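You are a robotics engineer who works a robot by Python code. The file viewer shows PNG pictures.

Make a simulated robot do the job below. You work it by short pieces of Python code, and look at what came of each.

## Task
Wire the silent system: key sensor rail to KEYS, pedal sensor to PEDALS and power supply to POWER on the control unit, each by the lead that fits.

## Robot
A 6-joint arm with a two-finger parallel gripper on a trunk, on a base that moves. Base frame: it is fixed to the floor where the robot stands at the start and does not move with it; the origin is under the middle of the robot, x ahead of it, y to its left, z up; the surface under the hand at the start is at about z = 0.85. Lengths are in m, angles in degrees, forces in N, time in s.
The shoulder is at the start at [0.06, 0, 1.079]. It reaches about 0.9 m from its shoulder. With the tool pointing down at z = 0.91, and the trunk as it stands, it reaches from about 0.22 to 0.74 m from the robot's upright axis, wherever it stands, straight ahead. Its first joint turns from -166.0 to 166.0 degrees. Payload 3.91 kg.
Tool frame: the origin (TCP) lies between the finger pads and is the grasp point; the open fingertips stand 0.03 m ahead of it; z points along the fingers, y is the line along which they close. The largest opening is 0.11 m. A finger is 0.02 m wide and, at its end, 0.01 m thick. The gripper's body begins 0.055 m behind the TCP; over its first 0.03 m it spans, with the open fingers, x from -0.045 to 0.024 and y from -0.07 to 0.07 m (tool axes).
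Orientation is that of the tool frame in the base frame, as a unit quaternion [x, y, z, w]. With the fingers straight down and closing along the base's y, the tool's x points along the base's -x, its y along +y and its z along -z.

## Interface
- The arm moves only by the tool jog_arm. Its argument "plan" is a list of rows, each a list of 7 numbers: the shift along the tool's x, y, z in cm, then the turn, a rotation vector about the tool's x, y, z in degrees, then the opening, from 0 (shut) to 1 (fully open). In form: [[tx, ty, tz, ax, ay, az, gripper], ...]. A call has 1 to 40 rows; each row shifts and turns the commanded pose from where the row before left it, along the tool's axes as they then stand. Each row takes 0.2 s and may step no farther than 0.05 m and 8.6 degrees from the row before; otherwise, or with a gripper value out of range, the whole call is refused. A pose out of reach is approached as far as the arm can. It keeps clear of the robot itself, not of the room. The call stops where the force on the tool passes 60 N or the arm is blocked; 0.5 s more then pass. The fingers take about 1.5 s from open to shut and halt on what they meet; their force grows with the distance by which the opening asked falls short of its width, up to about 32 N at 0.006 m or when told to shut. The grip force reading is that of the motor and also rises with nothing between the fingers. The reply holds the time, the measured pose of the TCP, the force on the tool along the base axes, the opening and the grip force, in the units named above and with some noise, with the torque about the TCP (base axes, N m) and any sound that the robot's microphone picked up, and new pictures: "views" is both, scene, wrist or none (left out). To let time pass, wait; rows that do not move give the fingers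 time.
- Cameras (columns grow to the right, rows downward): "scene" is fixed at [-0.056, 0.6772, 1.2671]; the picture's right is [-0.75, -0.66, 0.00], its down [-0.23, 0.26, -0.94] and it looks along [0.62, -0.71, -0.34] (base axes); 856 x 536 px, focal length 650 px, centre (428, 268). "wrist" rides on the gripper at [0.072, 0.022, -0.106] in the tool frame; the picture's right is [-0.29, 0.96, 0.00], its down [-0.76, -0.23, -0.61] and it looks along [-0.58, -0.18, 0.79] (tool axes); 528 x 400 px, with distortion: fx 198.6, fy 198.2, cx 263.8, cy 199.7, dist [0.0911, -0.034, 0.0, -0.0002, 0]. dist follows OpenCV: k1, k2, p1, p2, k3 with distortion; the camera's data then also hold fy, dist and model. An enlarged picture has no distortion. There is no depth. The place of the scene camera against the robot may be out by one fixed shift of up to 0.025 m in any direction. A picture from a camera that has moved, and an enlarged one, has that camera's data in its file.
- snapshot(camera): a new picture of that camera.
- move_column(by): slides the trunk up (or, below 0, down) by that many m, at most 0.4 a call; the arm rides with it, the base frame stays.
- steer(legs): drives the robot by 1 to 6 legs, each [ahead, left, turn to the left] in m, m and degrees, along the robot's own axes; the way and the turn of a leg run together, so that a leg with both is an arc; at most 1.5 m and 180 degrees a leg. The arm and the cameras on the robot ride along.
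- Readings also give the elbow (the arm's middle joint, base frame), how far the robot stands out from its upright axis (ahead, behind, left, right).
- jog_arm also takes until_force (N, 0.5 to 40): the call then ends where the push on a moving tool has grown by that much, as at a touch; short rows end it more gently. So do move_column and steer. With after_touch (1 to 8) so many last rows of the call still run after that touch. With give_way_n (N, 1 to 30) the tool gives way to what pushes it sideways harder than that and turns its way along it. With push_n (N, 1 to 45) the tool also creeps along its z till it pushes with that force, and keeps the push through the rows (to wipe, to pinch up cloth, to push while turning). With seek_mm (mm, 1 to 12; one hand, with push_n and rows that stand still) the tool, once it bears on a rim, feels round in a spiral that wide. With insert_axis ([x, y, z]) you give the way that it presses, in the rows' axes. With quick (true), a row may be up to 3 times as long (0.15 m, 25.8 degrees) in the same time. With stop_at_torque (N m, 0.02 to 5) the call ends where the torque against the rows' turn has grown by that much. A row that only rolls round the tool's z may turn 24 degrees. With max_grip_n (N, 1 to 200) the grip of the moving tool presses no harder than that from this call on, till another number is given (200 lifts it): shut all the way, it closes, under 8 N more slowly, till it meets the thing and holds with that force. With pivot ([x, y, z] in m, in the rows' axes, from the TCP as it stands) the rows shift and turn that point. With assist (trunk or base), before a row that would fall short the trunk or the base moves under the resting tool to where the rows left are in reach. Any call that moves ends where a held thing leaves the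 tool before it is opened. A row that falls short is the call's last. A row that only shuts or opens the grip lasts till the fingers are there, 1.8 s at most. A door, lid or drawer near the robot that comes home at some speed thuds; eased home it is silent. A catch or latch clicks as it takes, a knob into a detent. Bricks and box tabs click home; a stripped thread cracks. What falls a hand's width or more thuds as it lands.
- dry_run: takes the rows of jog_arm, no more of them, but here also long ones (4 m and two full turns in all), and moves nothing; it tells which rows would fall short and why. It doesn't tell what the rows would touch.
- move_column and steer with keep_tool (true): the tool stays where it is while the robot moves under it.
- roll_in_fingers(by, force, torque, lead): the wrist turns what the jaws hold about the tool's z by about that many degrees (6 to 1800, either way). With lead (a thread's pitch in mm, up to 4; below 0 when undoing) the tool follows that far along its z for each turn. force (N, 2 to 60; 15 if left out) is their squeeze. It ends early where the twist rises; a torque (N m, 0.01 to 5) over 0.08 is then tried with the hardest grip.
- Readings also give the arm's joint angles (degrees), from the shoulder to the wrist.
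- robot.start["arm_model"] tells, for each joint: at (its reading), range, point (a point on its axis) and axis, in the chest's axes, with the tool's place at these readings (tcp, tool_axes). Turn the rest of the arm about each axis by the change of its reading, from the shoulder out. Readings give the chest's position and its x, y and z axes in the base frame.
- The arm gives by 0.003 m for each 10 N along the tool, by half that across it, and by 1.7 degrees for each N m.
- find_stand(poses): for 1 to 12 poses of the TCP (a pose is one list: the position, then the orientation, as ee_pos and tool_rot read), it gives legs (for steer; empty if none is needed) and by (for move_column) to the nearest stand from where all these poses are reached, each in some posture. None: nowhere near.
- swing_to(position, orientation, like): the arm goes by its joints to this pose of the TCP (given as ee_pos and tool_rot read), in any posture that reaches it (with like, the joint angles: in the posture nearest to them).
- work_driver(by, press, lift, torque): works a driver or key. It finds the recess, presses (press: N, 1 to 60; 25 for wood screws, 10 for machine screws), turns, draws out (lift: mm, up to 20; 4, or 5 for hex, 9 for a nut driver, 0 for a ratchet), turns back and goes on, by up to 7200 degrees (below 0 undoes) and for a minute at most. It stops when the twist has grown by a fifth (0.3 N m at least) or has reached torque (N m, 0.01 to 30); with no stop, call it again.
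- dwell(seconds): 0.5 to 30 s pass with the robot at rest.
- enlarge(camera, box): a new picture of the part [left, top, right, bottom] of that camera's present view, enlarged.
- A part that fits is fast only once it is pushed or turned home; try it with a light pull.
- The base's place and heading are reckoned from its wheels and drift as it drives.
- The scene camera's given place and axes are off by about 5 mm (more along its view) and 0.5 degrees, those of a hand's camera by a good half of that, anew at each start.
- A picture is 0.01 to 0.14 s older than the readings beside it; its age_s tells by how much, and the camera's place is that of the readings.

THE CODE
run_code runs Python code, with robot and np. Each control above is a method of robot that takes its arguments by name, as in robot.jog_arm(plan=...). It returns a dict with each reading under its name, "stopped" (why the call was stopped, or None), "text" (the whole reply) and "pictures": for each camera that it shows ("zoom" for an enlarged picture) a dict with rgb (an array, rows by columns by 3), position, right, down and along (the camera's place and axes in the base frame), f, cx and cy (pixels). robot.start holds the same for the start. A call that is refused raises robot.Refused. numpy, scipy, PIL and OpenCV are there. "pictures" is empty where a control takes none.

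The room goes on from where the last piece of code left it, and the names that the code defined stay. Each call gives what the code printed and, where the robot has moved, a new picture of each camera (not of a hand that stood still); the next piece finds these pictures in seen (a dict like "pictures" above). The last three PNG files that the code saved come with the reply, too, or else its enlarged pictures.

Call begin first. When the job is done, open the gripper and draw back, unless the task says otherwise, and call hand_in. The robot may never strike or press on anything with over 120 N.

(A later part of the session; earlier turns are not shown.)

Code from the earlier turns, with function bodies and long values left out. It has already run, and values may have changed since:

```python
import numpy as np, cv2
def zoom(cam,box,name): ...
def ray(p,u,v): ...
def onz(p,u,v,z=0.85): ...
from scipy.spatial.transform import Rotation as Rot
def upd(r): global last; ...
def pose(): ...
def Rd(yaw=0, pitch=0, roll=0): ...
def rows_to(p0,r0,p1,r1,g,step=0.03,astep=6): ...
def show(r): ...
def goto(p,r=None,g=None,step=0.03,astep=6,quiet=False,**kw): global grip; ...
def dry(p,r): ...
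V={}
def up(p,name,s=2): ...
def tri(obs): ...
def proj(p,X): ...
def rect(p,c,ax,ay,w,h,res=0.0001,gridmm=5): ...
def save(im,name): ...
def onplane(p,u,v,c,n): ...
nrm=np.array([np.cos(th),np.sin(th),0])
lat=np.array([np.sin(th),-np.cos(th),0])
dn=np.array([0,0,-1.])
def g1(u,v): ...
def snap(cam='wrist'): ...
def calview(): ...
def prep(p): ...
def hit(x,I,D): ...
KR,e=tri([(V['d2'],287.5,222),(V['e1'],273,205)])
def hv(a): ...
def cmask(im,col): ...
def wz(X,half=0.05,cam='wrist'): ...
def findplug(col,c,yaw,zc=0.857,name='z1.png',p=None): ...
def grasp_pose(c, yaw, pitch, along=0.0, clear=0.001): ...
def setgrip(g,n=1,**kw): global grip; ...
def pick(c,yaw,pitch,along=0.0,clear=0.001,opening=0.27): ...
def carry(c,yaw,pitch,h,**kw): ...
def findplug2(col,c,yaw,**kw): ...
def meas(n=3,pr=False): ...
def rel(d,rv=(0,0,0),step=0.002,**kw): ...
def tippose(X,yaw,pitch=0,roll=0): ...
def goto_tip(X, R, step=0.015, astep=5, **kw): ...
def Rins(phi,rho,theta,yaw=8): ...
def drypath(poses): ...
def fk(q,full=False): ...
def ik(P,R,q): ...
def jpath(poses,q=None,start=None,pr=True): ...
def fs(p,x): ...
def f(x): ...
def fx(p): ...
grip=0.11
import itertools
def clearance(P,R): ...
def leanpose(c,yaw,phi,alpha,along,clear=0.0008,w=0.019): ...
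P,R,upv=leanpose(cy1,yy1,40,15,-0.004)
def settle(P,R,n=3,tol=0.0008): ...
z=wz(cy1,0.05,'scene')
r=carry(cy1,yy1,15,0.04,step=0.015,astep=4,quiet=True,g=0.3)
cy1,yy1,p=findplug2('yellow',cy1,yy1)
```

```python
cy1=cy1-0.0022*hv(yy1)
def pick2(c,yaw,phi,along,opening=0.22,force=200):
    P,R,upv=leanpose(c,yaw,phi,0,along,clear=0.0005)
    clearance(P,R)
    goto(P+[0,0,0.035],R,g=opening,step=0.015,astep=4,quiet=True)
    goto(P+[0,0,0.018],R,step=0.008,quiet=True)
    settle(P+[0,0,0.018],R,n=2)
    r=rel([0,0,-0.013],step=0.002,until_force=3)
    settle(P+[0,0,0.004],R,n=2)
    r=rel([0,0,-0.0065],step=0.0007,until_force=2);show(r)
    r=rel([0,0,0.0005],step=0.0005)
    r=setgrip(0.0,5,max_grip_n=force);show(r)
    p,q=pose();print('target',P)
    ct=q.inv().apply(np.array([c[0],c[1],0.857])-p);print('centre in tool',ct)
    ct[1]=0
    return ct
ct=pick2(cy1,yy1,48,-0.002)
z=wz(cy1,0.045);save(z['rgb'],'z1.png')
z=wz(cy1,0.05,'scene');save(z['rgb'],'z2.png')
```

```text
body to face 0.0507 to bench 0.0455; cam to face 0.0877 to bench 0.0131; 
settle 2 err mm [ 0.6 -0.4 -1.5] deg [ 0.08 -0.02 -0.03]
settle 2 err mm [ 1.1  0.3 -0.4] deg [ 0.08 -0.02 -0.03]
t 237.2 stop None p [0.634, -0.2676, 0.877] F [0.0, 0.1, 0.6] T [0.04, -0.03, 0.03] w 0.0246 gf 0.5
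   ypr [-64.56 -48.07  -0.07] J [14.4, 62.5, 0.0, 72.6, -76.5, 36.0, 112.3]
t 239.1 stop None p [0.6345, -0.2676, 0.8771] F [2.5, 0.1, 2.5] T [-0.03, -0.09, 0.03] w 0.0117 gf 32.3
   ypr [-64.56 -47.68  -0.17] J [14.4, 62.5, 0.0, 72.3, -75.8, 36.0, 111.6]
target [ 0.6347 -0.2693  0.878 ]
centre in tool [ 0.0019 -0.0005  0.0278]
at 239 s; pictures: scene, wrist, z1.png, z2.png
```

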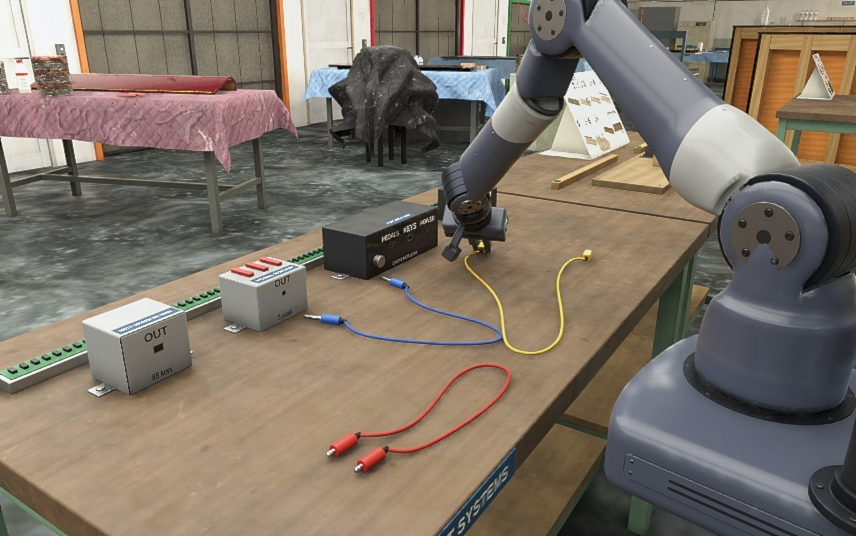

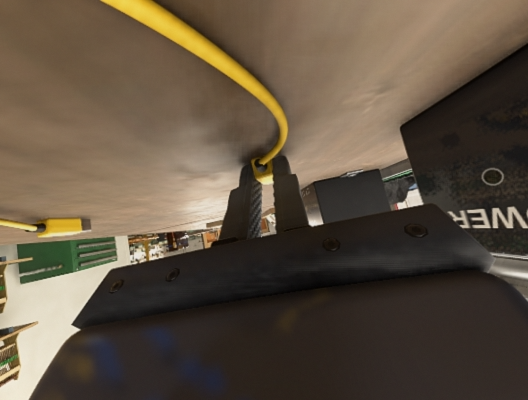

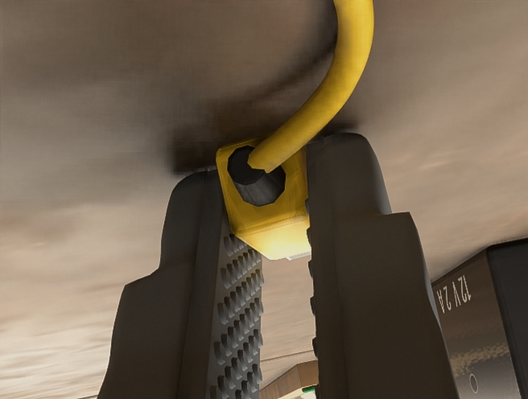

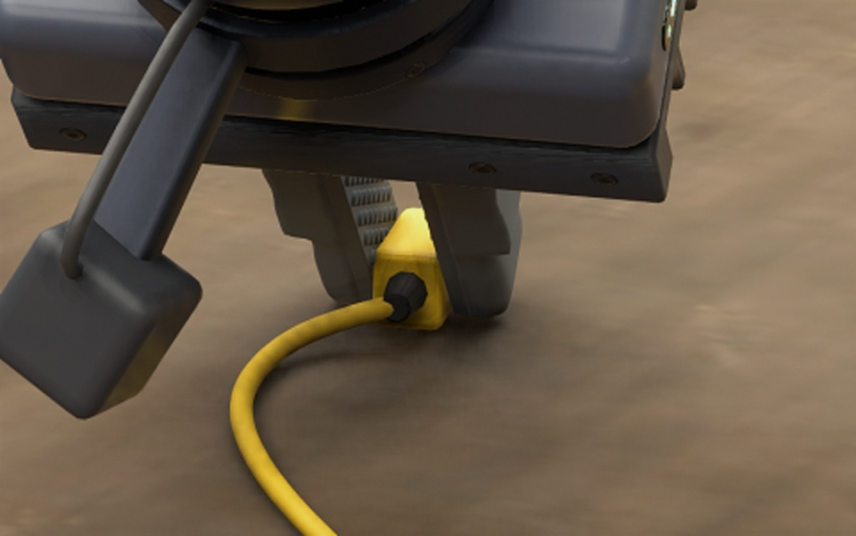

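```python
PHI=47.8
def plugpose(X,rho,theta,yaw=8,phi=None,off=None):
    R=Rins(PHI if phi is None else phi,rho,theta,yaw); return np.array(X,float)-R.apply(ct if off is None else off),R
path=[plugpose([0.643,-0.285,0.91],0,0,-64.6),plugpose([0.63,-0.26,0.95],15,28,-45),plugpose([0.63,-0.22,0.99],50,22,-15),plugpose([0.63,-0.17,1.03],87,12,8),plugpose([0.61,0.0,1.08],87,12,8),plugpose([0.58,0.2,1.06],87,12,8),plugpose([0.58,0.36,0.98],87,9,8),plugpose([0.59,0.371,0.92],87,9,8)]
jpath(path);drypath(path)
for P,R in path[:4]:
    clearance(P,R)
    r=goto(P,R,step=0.015,astep=4,quiet=True)
show(r)
```

```text
[ 14.  56.   0.  73. -70.  37. 104.] err 0.000 maxstep 4.0 max|j5,j6,j7| [ 76.  37. 112.] min|j6| 36.0
[26. 48.  0. 69.  4. 40. 26.] err 0.000 maxstep 13.0 max|j5,j6,j7| [ 70.  40. 104.] min|j6| 30.0
[ 36.  48.   0.  74.  58.  52. -25.] err 0.000 maxstep 9.0 max|j5,j6,j7| [58. 52. 26.] min|j6| 39.0
[ 39.  59.   0.  67.  81.  84. -29.] err 0.000 maxstep 5.0 max|j5,j6,j7| [81. 84. 29.] min|j6| 52.0
[ 24.  41.   0.  91.  92.  72. -36.] err 0.000 maxstep 6.0 max|j5,j6,j7| [92. 84. 36.] min|j6| 72.0
[ -3.  37.   0. 105. 119.  57. -51.] err 0.000 maxstep 5.0 max|j5,j6,j7| [119.  72.  51.] min|j6| 57.0
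[-26.  53.   0.  97. 149.  55. -71.] err 0.000 maxstep 7.0 max|j5,j6,j7| [149.  57.  71.] min|j6| 55.0
[-26.  63.   0.  91. 151.  58. -74.] err 0.000 maxstep 5.0 max|j5,j6,j7| [151.  58.  74.] min|j6| 55.0
14 every row is in reach
body to face 0.0505 to bench 0.0977; cam to face 0.0875 to bench 0.0656; 
body to face 0.0708 to bench 0.156; cam to face 0.128 to bench 0.1781; 
body to face 0.108 to bench 0.1525; cam to face 0.1821 to bench 0.2029; 
body to face 0.1165 to bench 0.139; cam to face 0.2002 to bench 0.2099; 
t 247.3 stop None p [0.6123, -0.1913, 1.0367] F [0.0, -0.6, -0.5] T [-0.02, -0.01, -0.01] w 0.0117 gf 32.1
   ypr [-40.32   5.91  79.18] J [39.3, 58.2, 0.0, 67.5, 81.2, 83.8, -29.4]
at 247 s; pictures: scene, wrist
```

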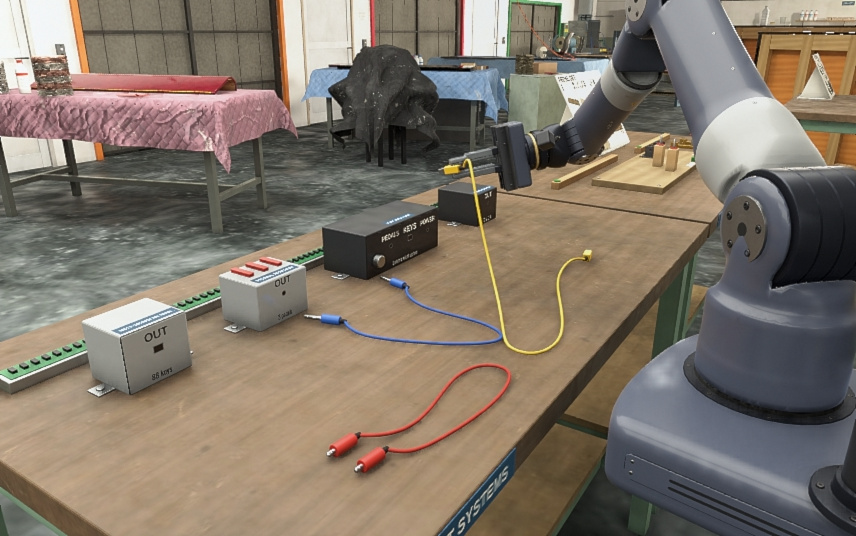

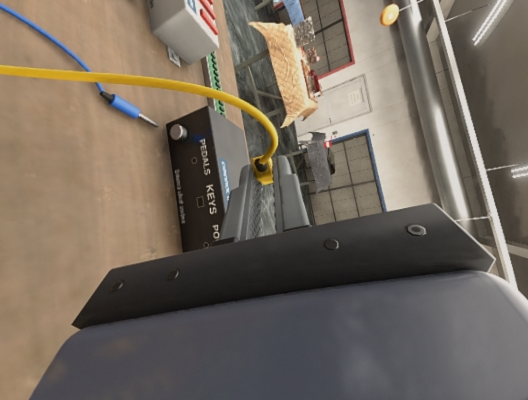

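```python
for P,R in path[4:6]:
    r=goto(P,R,step=0.015,astep=4,quiet=True)
show(r)
```

```text
t 254.1 stop None p [0.5647, 0.1755, 1.063] F [-0.1, -0.1, -0.2] T [0.01, -0.01, -0.04] w 0.0117 gf 31.9
   ypr [-39.87   5.87  79.23] J [-2.9, 37.3, 0.0, 105.0, 118.8, 56.8, -51.1]
at 254 s; pictures: scene, wrist
```

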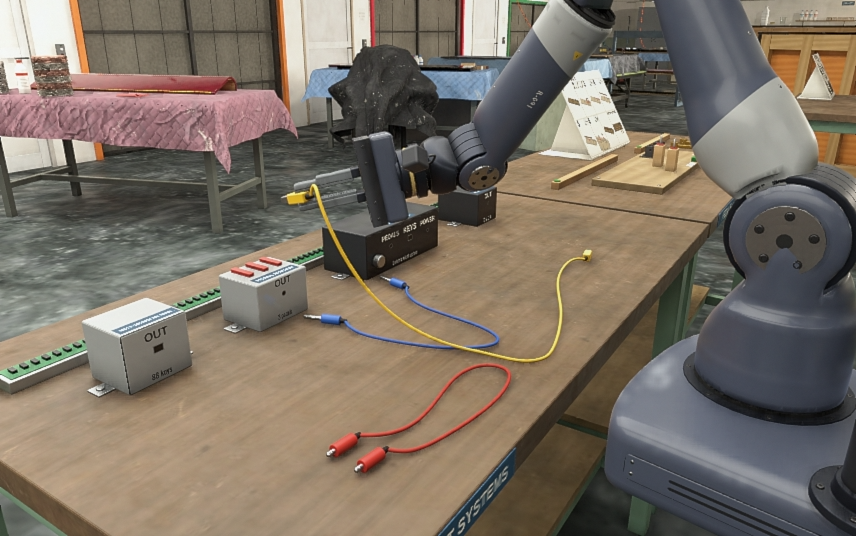

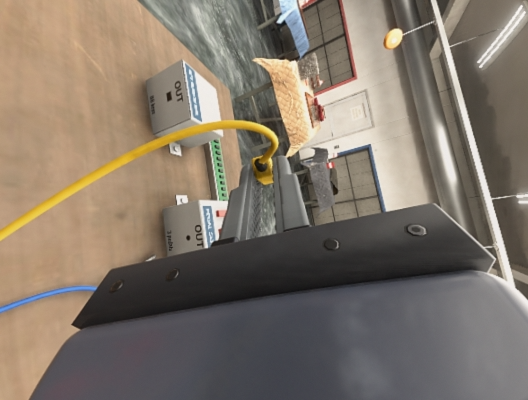

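```python
def plug_axes_tool(phi):
    ph=np.radians(phi); a=np.array([-np.cos(ph),0,np.sin(ph)]); s=np.array([0,1.,0]); L=np.cross(a,s); return a,s,L
def box_edges(c,a,s,L,a0,a1,hs,hl):
    pts={k:c+a*k[0]+s*k[1]*hs+L*k[2]*hl for k in itertools.product([a0,a1],[-1,1],[-1,1])}
    return [(pts[k],pts[m]) for k in pts for m in pts if k<m and sum(x!=y for x,y in zip(k,m))==1]
def draw(p,edges,name,scale=1,cols=None):
    im=cv2.resize(p['rgb'],None,fx=scale,fy=scale,interpolation=cv2.INTER_CUBIC)
    for i,(A,B) in enumerate(edges):
        uv=(proj(p,np.array([A,B]))+0.5)*scale-0.5
        cv2.line(im,tuple((uv[0]*16).astype(int)),tuple((uv[1]*16).astype(int)),(255,0,255) if cols is None else cols[i],1,cv2.LINE_AA,4)
    save(im,name)
def rectsock(Sk): 
    c=[Sk+lat*i*0.0065+dn*j*0.0045 for i,j in [(-1,-1),(1,-1),(1,1),(-1,1)]]
    return [(c[i],c[(i+1)%4]) for i in range(4)]
def look_rect(Sk):
    upd(robot.dwell(seconds=0.5));p,q=pose();a,s,L=[q.apply(v) for v in plug_axes_tool(PHI)];c=p+q.apply(ct)
    E=box_edges(c,a,s,L,-0.014,0.014,0.0063,0.007)+box_edges(c,a,s,L,0.014,0.0245,0.004,0.006)
    tip=c+a*0.026; d=tip-Sk
    print('tip rel socket mm: in %.1f right %.1f up %.1f'%(d@nrm*1000,d@lat*1000,d[2]*1000),'axis',a,'S',s)
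    zs=wz((c+Sk)/2,0.05,'scene');zw=wz(c,0.035)
    cols=[(255,0,255)]*len(E)+[(0,255,255)]*4
    draw(zs,E+rectsock(Sk),'z1.png',1,cols);draw(zw,E+rectsock(Sk),'z2.png',2,cols);save(zs['rgb'],'z3.png')
    return zs,zw
r=goto(*path[6],step=0.015,astep=4,quiet=True)
def tip_at(Sk,d,rho,theta,right=0,upm=0,L=0.026):
    a,s,_=plug_axes_tool(PHI)
    return plugpose(Sk+nrm*d+lat*right+[0,0,upm],rho,theta,8,off=ct+a*L)
P,R=tip_at(KR,-0.02,87,10,upm=0.012);clearance(P,R)
r=goto(P,R,step=0.008,until_force=4)
zs,zw=look_rect(KR)
```

```text
body to face 0.0782 to bench 0.0185; cam to face 0.1619 to bench 0.0869; 
t 260.2 stop None p [0.5797, 0.3484, 0.918] F [-0.5, 0.1, 0.4] T [0.02, 0.0, 0.03] w 0.0117 gf 31.4
   ypr [-39.7    3.94  81.07] J [-25.9, 64.1, 0.0, 90.0, 150.6, 58.0, -73.4]
tip rel socket mm: in -19.5 right 1.0 up 14.9 axis [ 0.9769  0.1382 -0.1628] S [0.1533 0.0767 0.9852]
at 261 s; pictures: scene, wrist, z1.png, z2.png, z3.png
```

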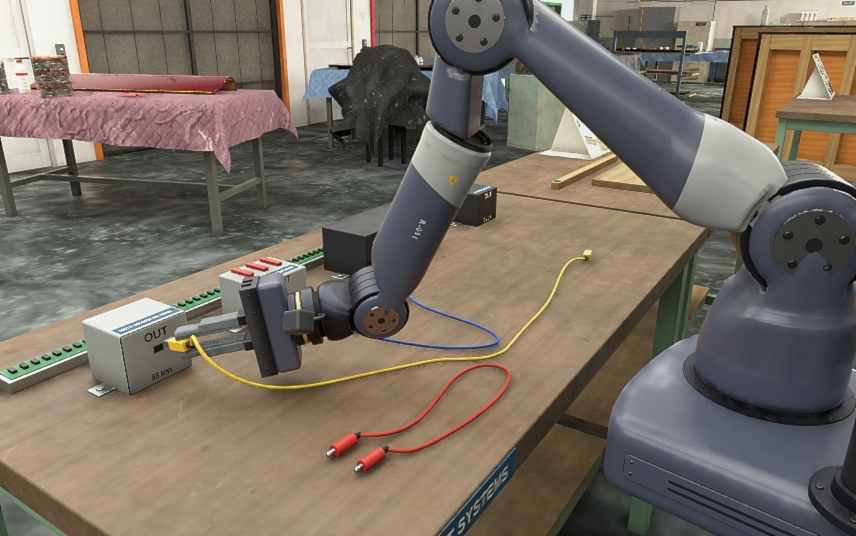

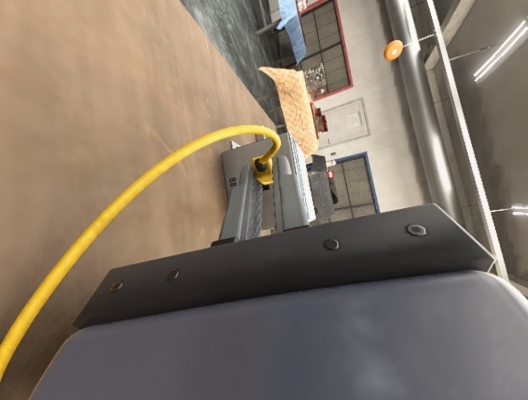

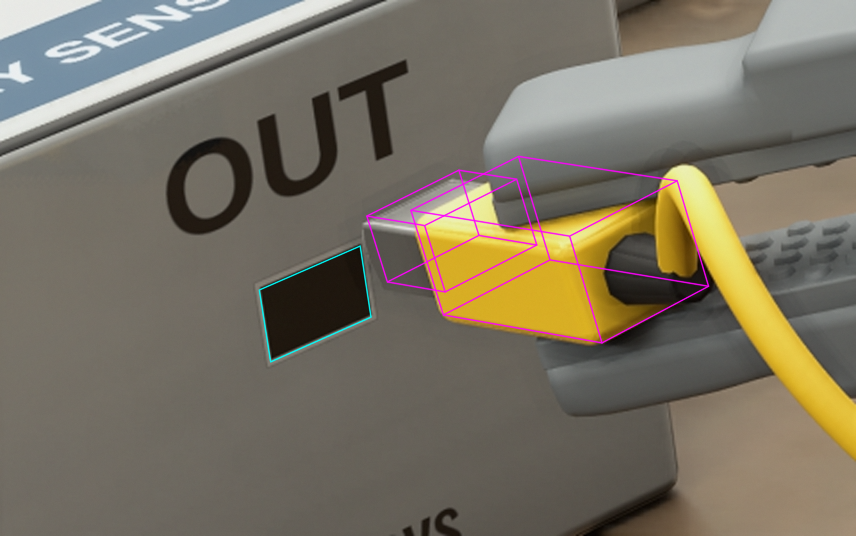

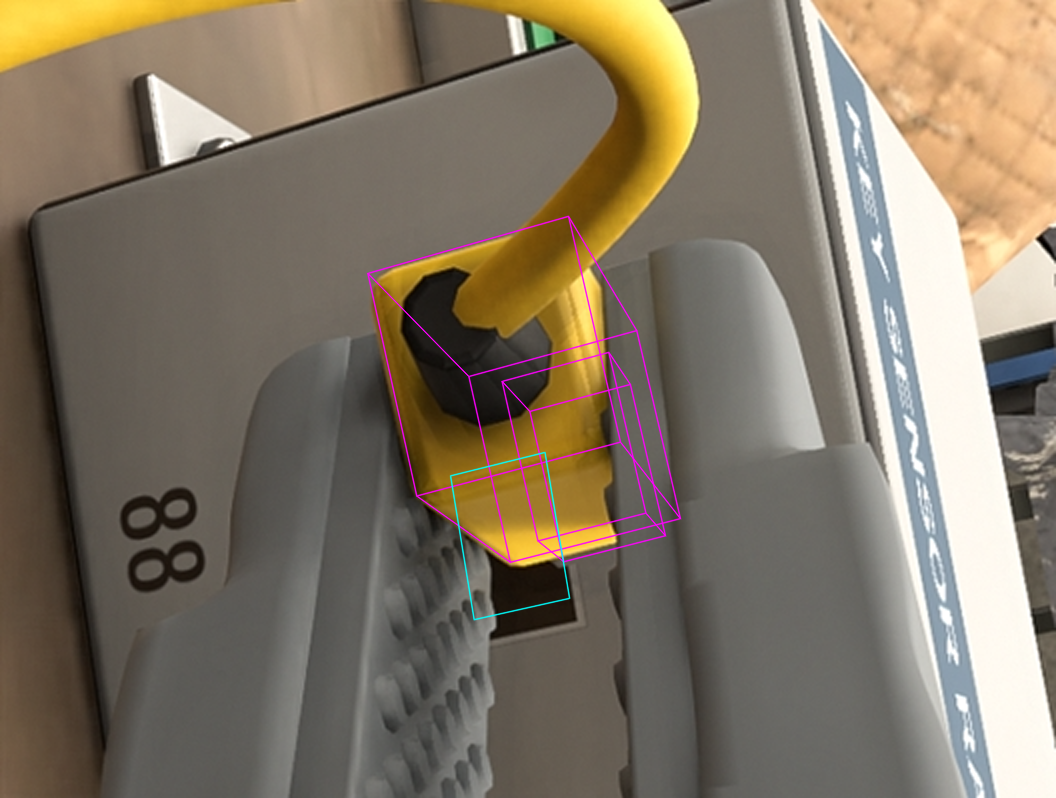

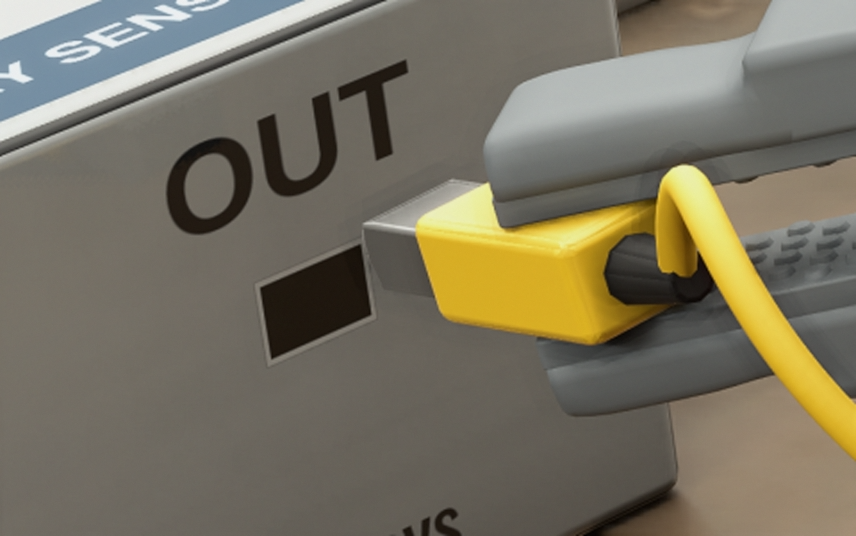

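```python
P,R=tip_at(KR,-0.005,87.5,10,right=0.0015,upm=0.002);clearance(P,R)
r=goto(P,R,step=0.003,until_force=3)
settle(P,R,n=2)
zs,zw=look_rect(KR)
```

```text
body to face 0.0633 to bench 0.0078; cam to face 0.147 to bench 0.0766; 
t 262.6 stop None p [0.5927, 0.3515, 0.9063] F [-0.1, 0.0, 0.0] T [0.01, 0.01, 0.02] w 0.0117 gf 32.5
   ypr [-40.2    5.1   80.53] J [-25.7, 66.3, 0.0, 86.5, 150.1, 56.4, -71.6]
settle 2 err mm [ 0.2 -1.2 -1. ] deg [ 0.04 -0.22  0.2 ]
tip rel socket mm: in -3.8 right 1.9 up 1.5 axis [ 0.975   0.1335 -0.1774] S [0.1697 0.0674 0.9832]
at 266 s; pictures: scene, wrist, z1.png, z2.png, z3.png
```

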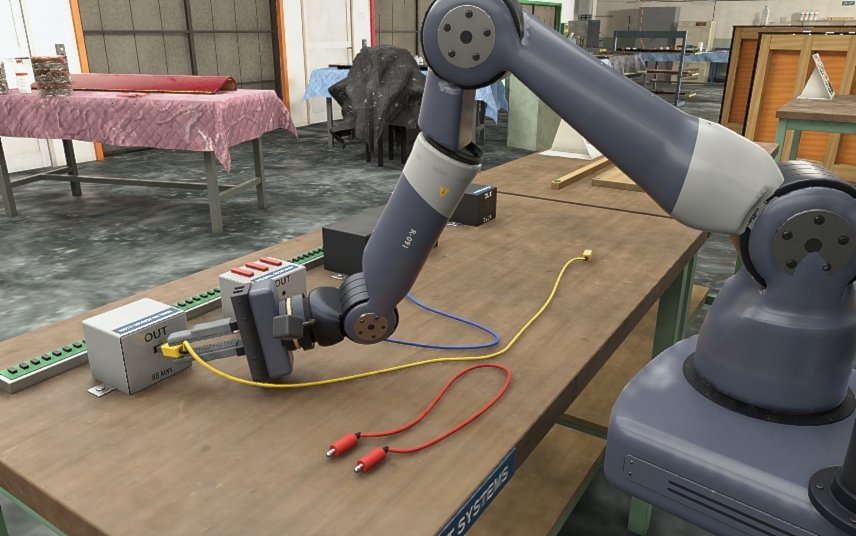

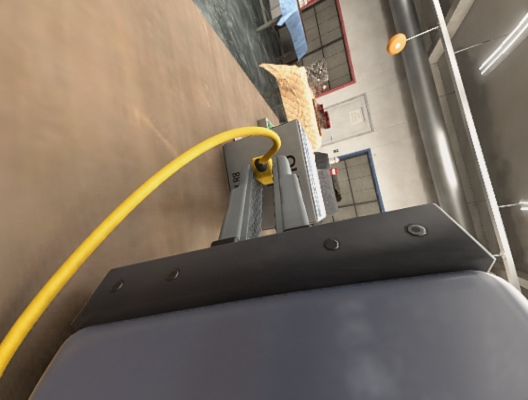

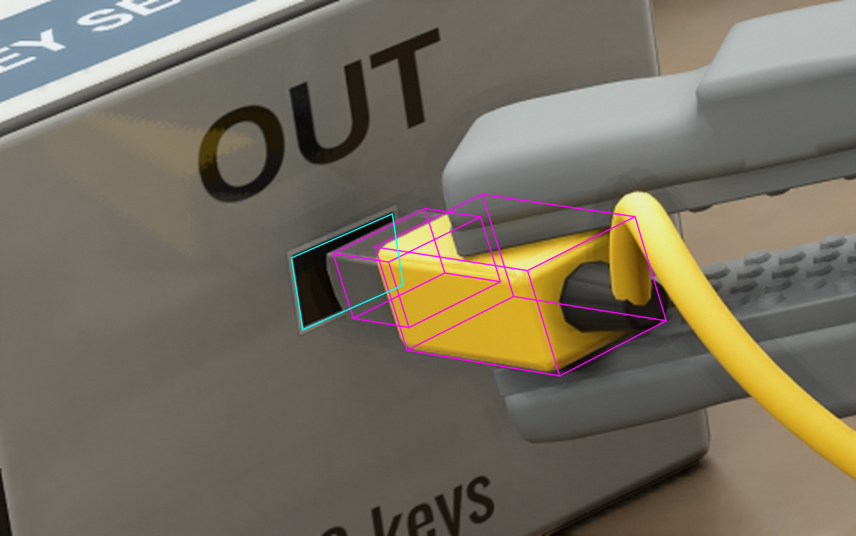

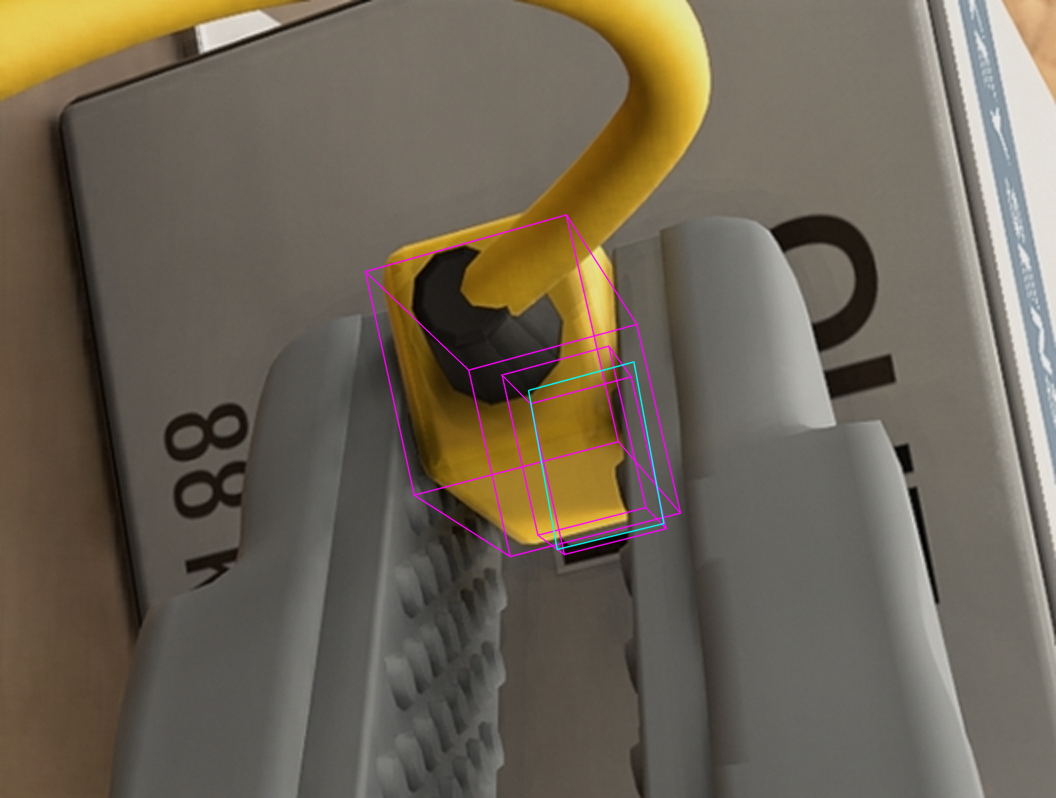

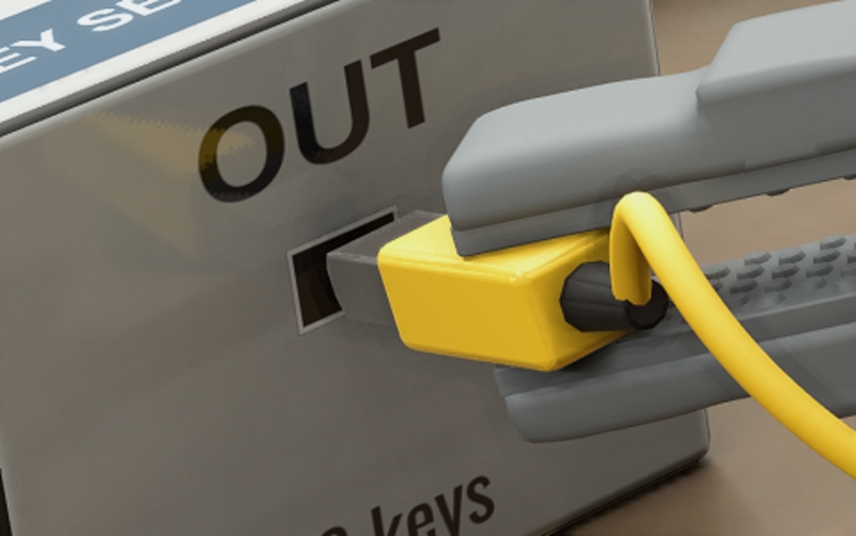

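```python
def solve_off(Sk,items):
    A=[];b=[]
    for p,duv,sc in items:
        J=np.stack([(proj(p,Sk+e*0.001)[0]-proj(p,Sk)[0])*sc for e in (nrm,lat,np.array([0,0,1.]))],1)
        k=1/np.linalg.norm(J,2);A.append(J*k);b.append(np.array(duv)*k)
    A=np.vstack(A);b=np.concatenate(b);x=np.linalg.lstsq(A,b,rcond=None)[0]
    print('socket offset mm in/right/up',x.round(2),'res',(A@x-b).round(2));return x
e=solve_off(KR,[(zs,(2,-1.5),1),(zw,(-2,33),2)])
p,q=pose()
for i in range(5):
    r=upd(robot.dwell(seconds=0.5));w=snap();q=Rot.from_quat(r['tool_rot'])
    print(r['ee_pos'],w['position'],q.inv().apply(w['position']-r['ee_pos']),q.inv().apply(w['along']))
```

```text
socket offset mm in/right/up [ 2.68  1.96 -1.47] res [0.01 0.04 0.04 0.  ]
[0.5953, 0.3498, 0.9051] [0.4769 0.3176 0.9501] [ 0.0733  0.022  -0.1059] [-0.5834 -0.1752  0.793 ]
[0.5952, 0.3498, 0.9052] [0.4769 0.3176 0.9501] [ 0.0733  0.0219 -0.1058] [-0.5834 -0.1752  0.7931]
[0.5953, 0.3498, 0.9052] [0.4769 0.3176 0.9501] [ 0.0733  0.0219 -0.1059] [-0.5834 -0.1752  0.7931]
[0.5953, 0.3498, 0.9052] [0.4769 0.3176 0.9501] [ 0.0733  0.0219 -0.1059] [-0.5834 -0.1752  0.7931]
[0.5953, 0.3498, 0.9052] [0.4769 0.3176 0.9501] [ 0.0733  0.0219 -0.1059] [-0.5834 -0.1752  0.793 ]
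at 268 s; pictures: scene, wrist
```

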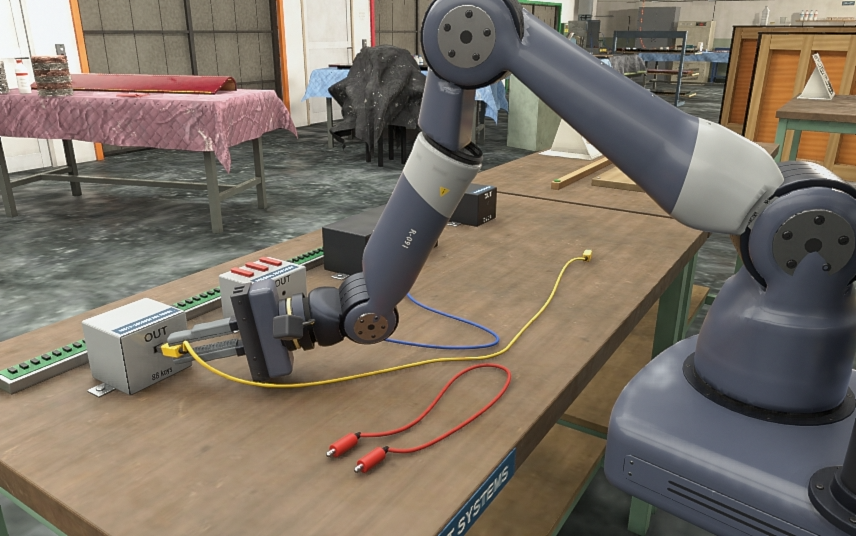

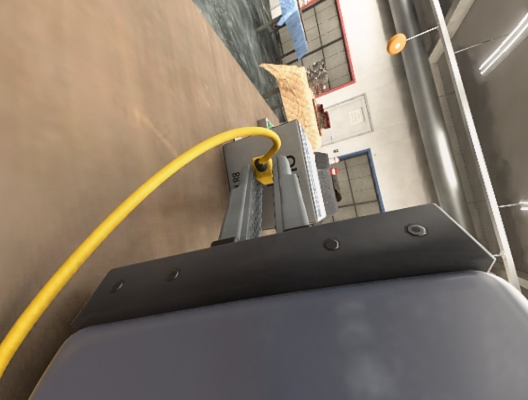

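```python
r=rel(nrm*0.005+[0,0,-0.0027],step=0.001,until_force=2.5);show(r)
zs,zw=look_rect(KR)
```

```text
t 269.7 stop None p [0.5995, 0.3518, 0.9047] F [-0.3, 0.2, -0.4] T [0.0, 0.02, -0.02] w 0.0117 gf 31.9
   ypr [-40.18   5.01  80.73] J [-25.3, 67.1, 0.0, 85.2, 149.5, 56.3, -71.1]
tip rel socket mm: in 0.5 right 0.6 up 1.0 axis [ 0.975   0.1335 -0.1774] S [0.1697 0.0674 0.9832]
at 270 s; pictures: scene, wrist, z1.png, z2.png, z3.png
```

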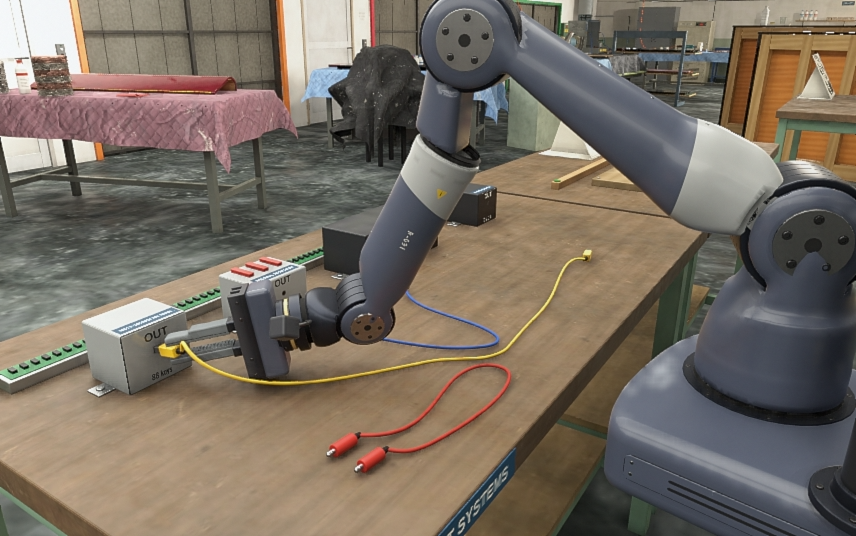

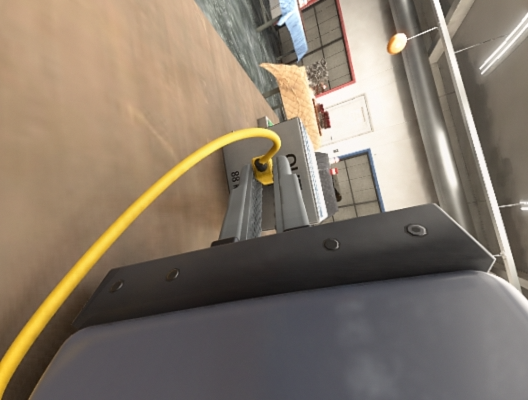

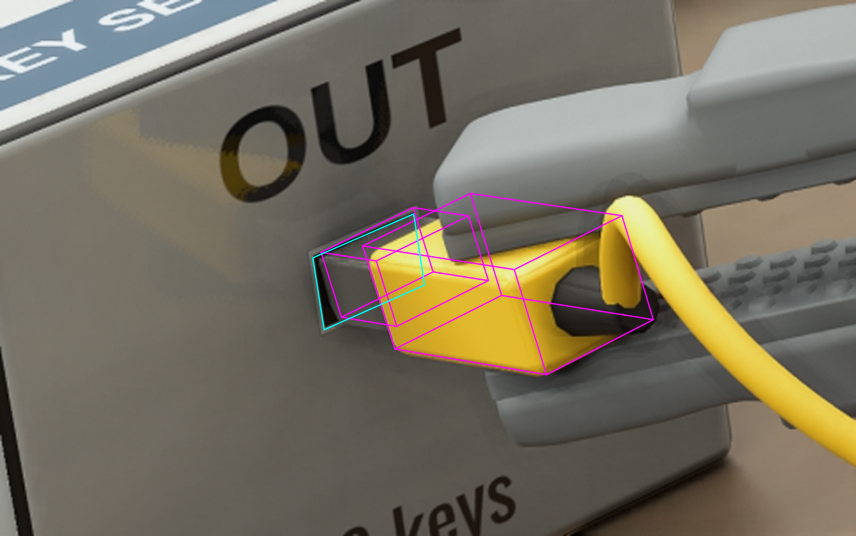

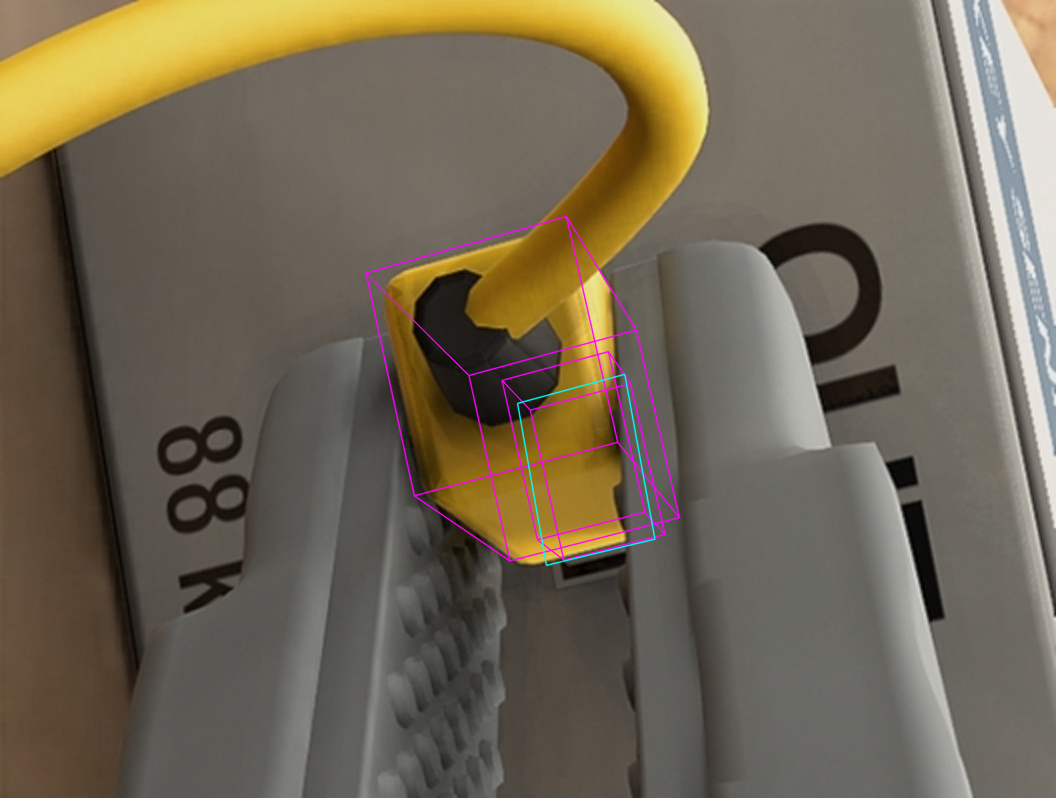

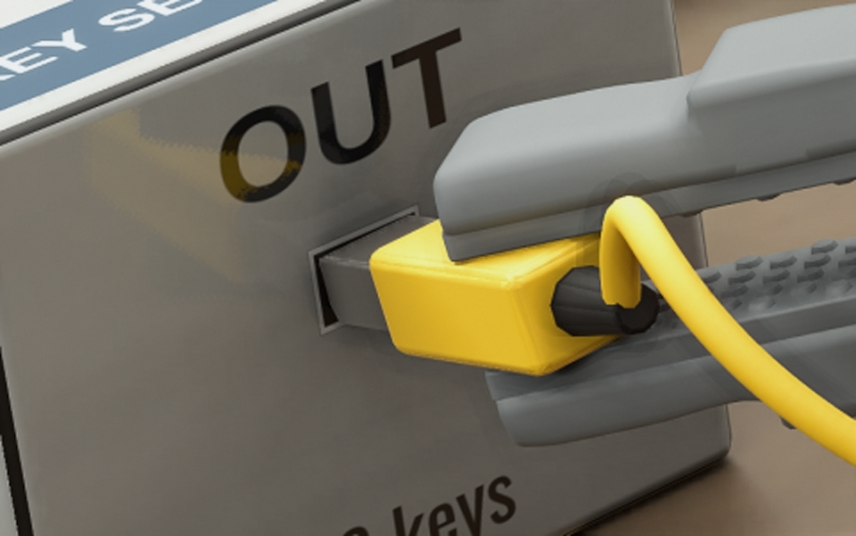

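```python
r=rel(nrm*0.007+[0,0,-0.0005],step=0.0005,until_force=5);show(r)
print(meas(2))
zs,zw=look_rect(KR)
```

```text
t 272.8 stop stopped in row 10: the force on the tool changed by as much as was asked; the commanded pose now lies on the row's line, as far along as the tool got p [0.6025, 0.3515, 0.9048] F [-0.7, -0.8, -1.1] T [0.06, -0.03, 0.0] w 0.0117 gf 32.3
   ypr [-40.25   4.98  80.91] J [-25.2, 67.3, 0.0, 84.6, 149.3, 56.1, -70.9]
(array([0.6025, 0.3515, 0.9048]), Rotation.from_matrix(array([[-0.7603,  0.1675,  0.6276],
                            [ 0.6437,  0.0651,  0.7625],
                            [ 0.0868,  0.9837, -0.1573]])), array([-0.75,  0.  ,  1.05]))
tip rel socket mm: in 3.7 right 1.3 up 1.3 axis [ 0.9756  0.1325 -0.1749] S [0.1675 0.0651 0.9837]
at 274 s; pictures: scene, wrist, z1.png, z2.png, z3.png
```

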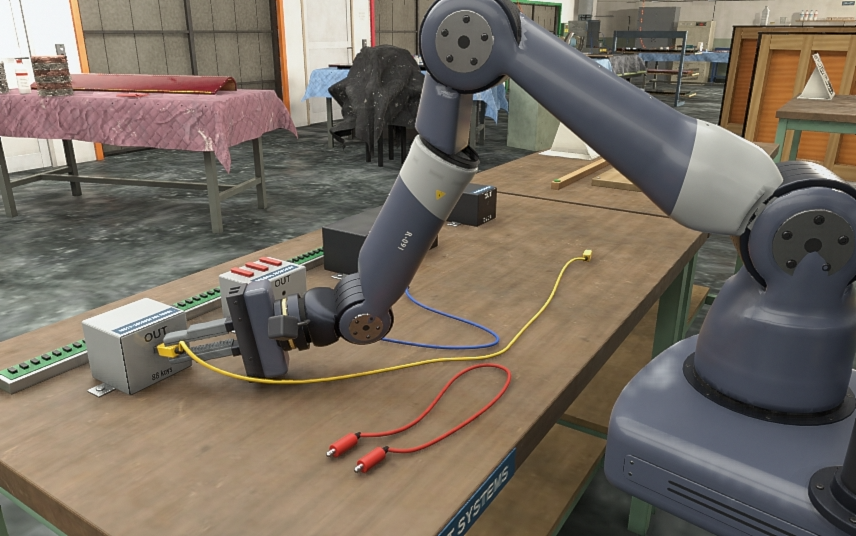

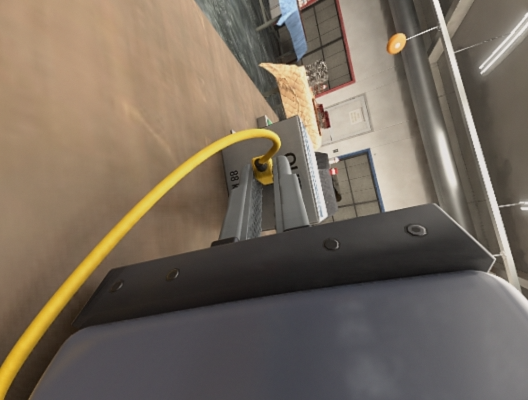

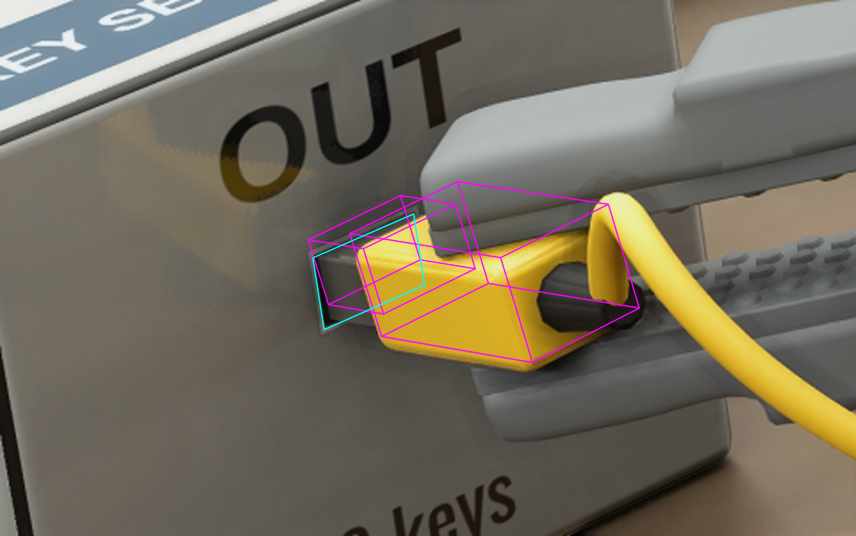

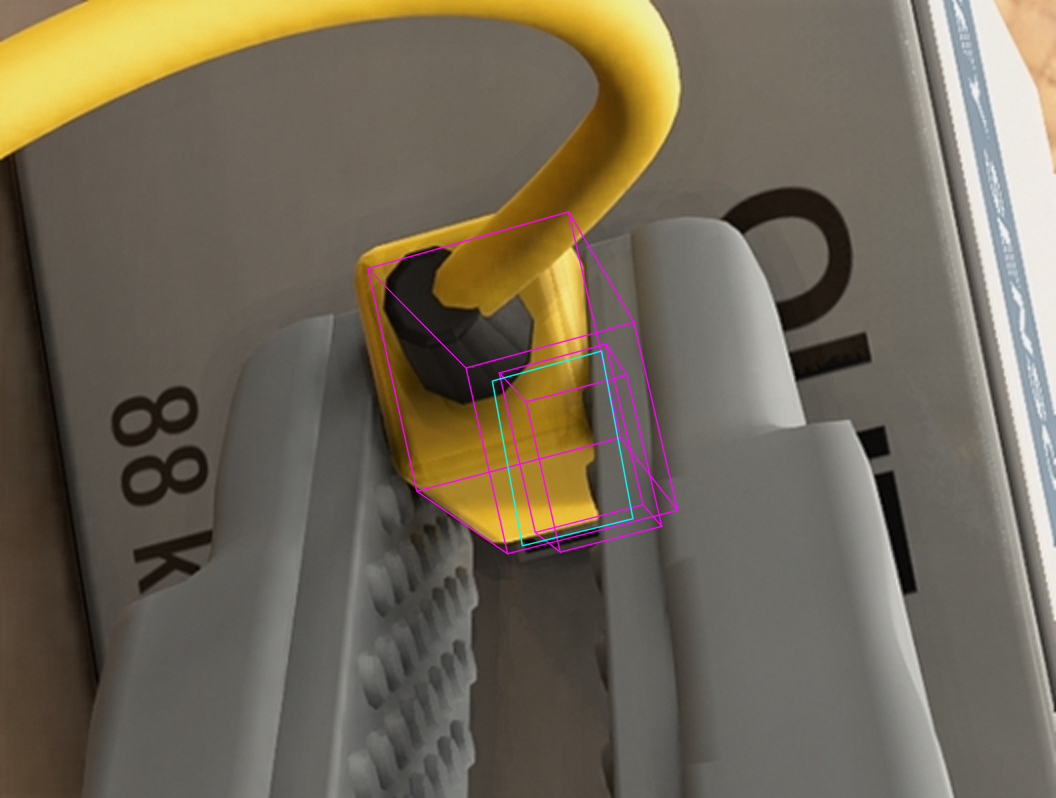

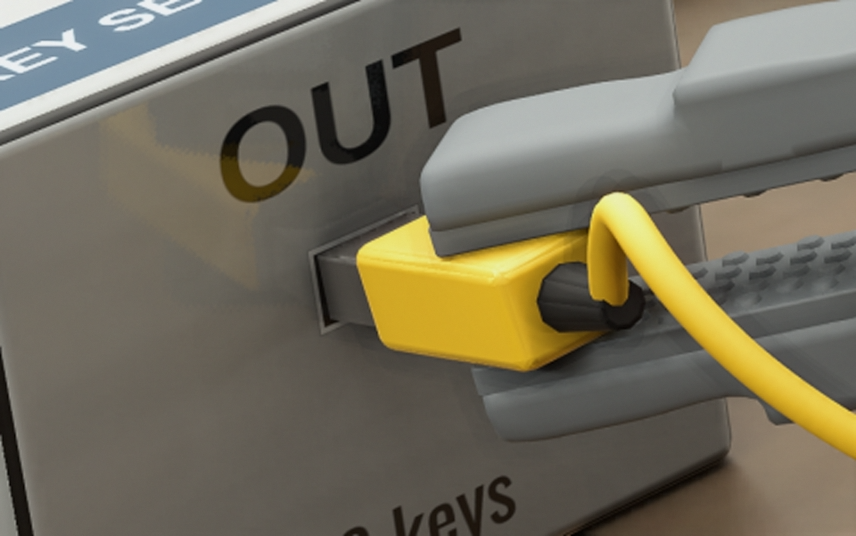

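```python
def rot_about(X,rv,d=(0,0,0),step=0.001,astep=0.7,**kw):
    p0,r0=pose(); piv=r0.inv().apply(np.array(X)-p0)
    rows=rows_to(np.array(X),r0,np.array(X)+np.array(d),Rot.from_rotvec(np.radians(rv))*r0,grip,step,astep)
    return upd(robot.jog_arm(plan=rows,pivot=[float(v) for v in piv],**kw))
def ft(n=2):
    F=[];T=[]
    for i in range(n):
        r=upd(robot.dwell(seconds=0.6));F.append(r['wrist_force']);T.append(r['wrist_torque'])
    F=np.mean(F,0);T=np.mean(T,0)
    print('F in/right/up %.1f %.1f %.1f'%(F@nrm,F@lat,F[2]),' T about in/right/up %.2f %.2f %.2f'%(T@nrm,T@lat,T[2]),'p',r['ee_pos'])
    return F,T
def mouth():
    p,q=pose();a=q.apply(plug_axes_tool(PHI)[0]);return p+q.apply(ct)+a*0.022,a
X,a=mouth()
r=rot_about(X,a*2.2,until_force=4);show(r);ft()
r=rel(nrm*0.006+[0,0,-0.0006],step=0.0005,until_force=8);show(r);ft()
zs=wz(KR-0.015*nrm,0.05,'scene');save(zs['rgb'],'z1.png')
z=wz(KR-0.07*nrm+0.05*lat+[0,0,-0.02],0.1,'scene');save(z['rgb'],'z2.png')
```

```text
t 275.4 stop None p [0.6015, 0.3512, 0.9031] F [-1.1, 0.4, 2.0] T [0.11, -0.1, 0.04] w 0.0117 gf 31.7
   ypr [-39.87   6.31  82.62] J [-25.0, 68.3, 0.0, 84.3, 149.5, 58.3, -70.0]
F in/right/up -1.8 0.2 2.9  T about in/right/up 0.08 0.15 0.03 p [0.6015, 0.3512, 0.903]
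t 279.4 stop None p [0.6044, 0.3516, 0.9029] F [-5.9, -1.5, 1.7] T [0.04, -0.06, 0.07] w 0.0117 gf 32.2
   ypr [-40.1    6.34  82.24] J [-24.9, 68.4, 0.0, 83.7, 149.0, 57.7, -69.5]
F in/right/up -5.5 -0.0 1.6  T about in/right/up 0.08 0.08 0.11 p [0.6052, 0.3514, 0.9019]
at 281 s; pictures: scene, wrist, z1.png, z2.png
```

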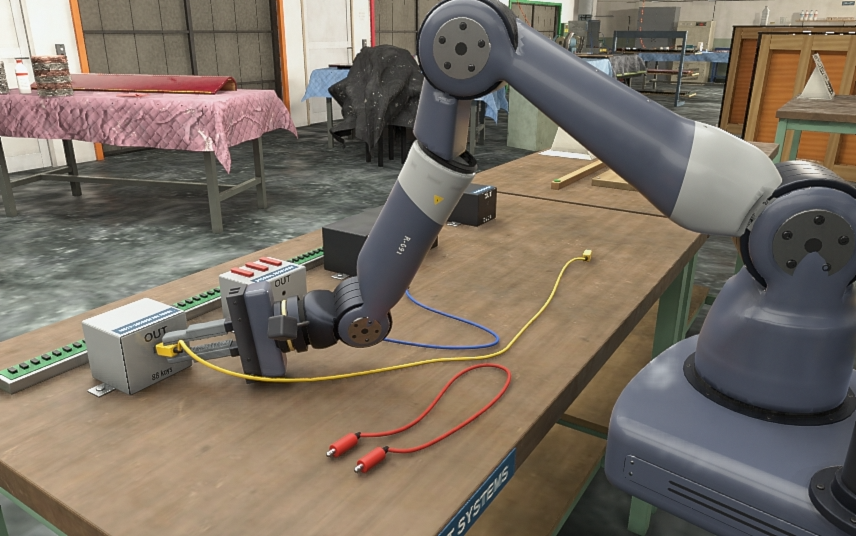

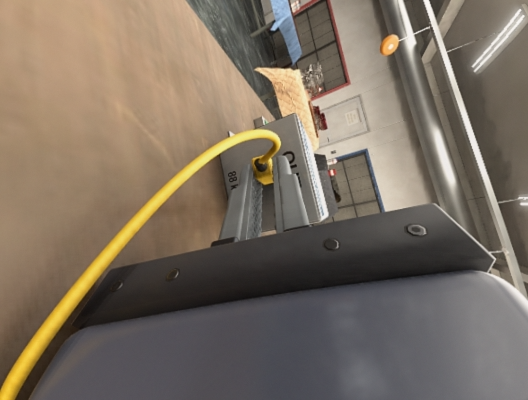

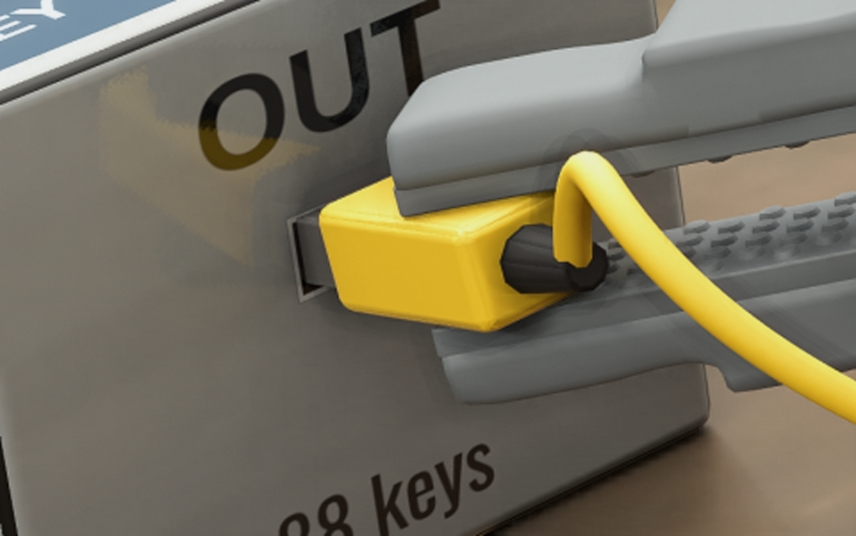

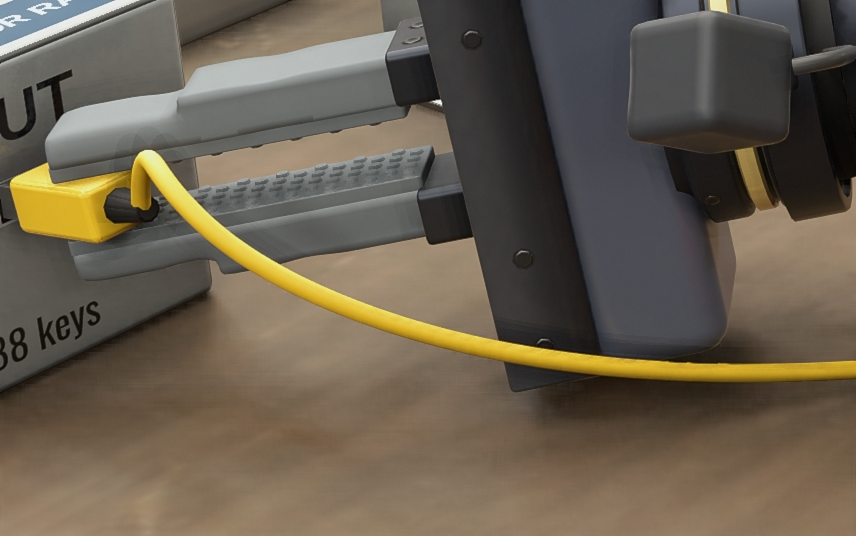

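```python
r=rel(nrm*0.004+[0,0,-0.0002],step=0.0005,until_force=7);show(r);ft()
zs=wz(KR-0.015*nrm,0.05,'scene');save(zs['rgb'],'z1.png')
```

```text
t 282.6 stop stopped in row 7: the force on the tool changed by as much as was asked; the commanded pose now lies on the row's line, as far along as the tool got p [0.6053, 0.3512, 0.9017] F [-2.5, 0.5, 2.4] T [0.11, -0.13, 0.14] w 0.0117 gf 31.5
   ypr [-39.65   6.4   82.6 ] J [-24.7, 68.6, 0.0, 83.4, 148.7, 58.0, -69.3]
F in/right/up -1.9 -1.7 2.6  T about in/right/up 0.11 0.13 0.12 p [0.6053, 0.3513, 0.9017]
at 284 s; pictures: scene, wrist, z1.png
```

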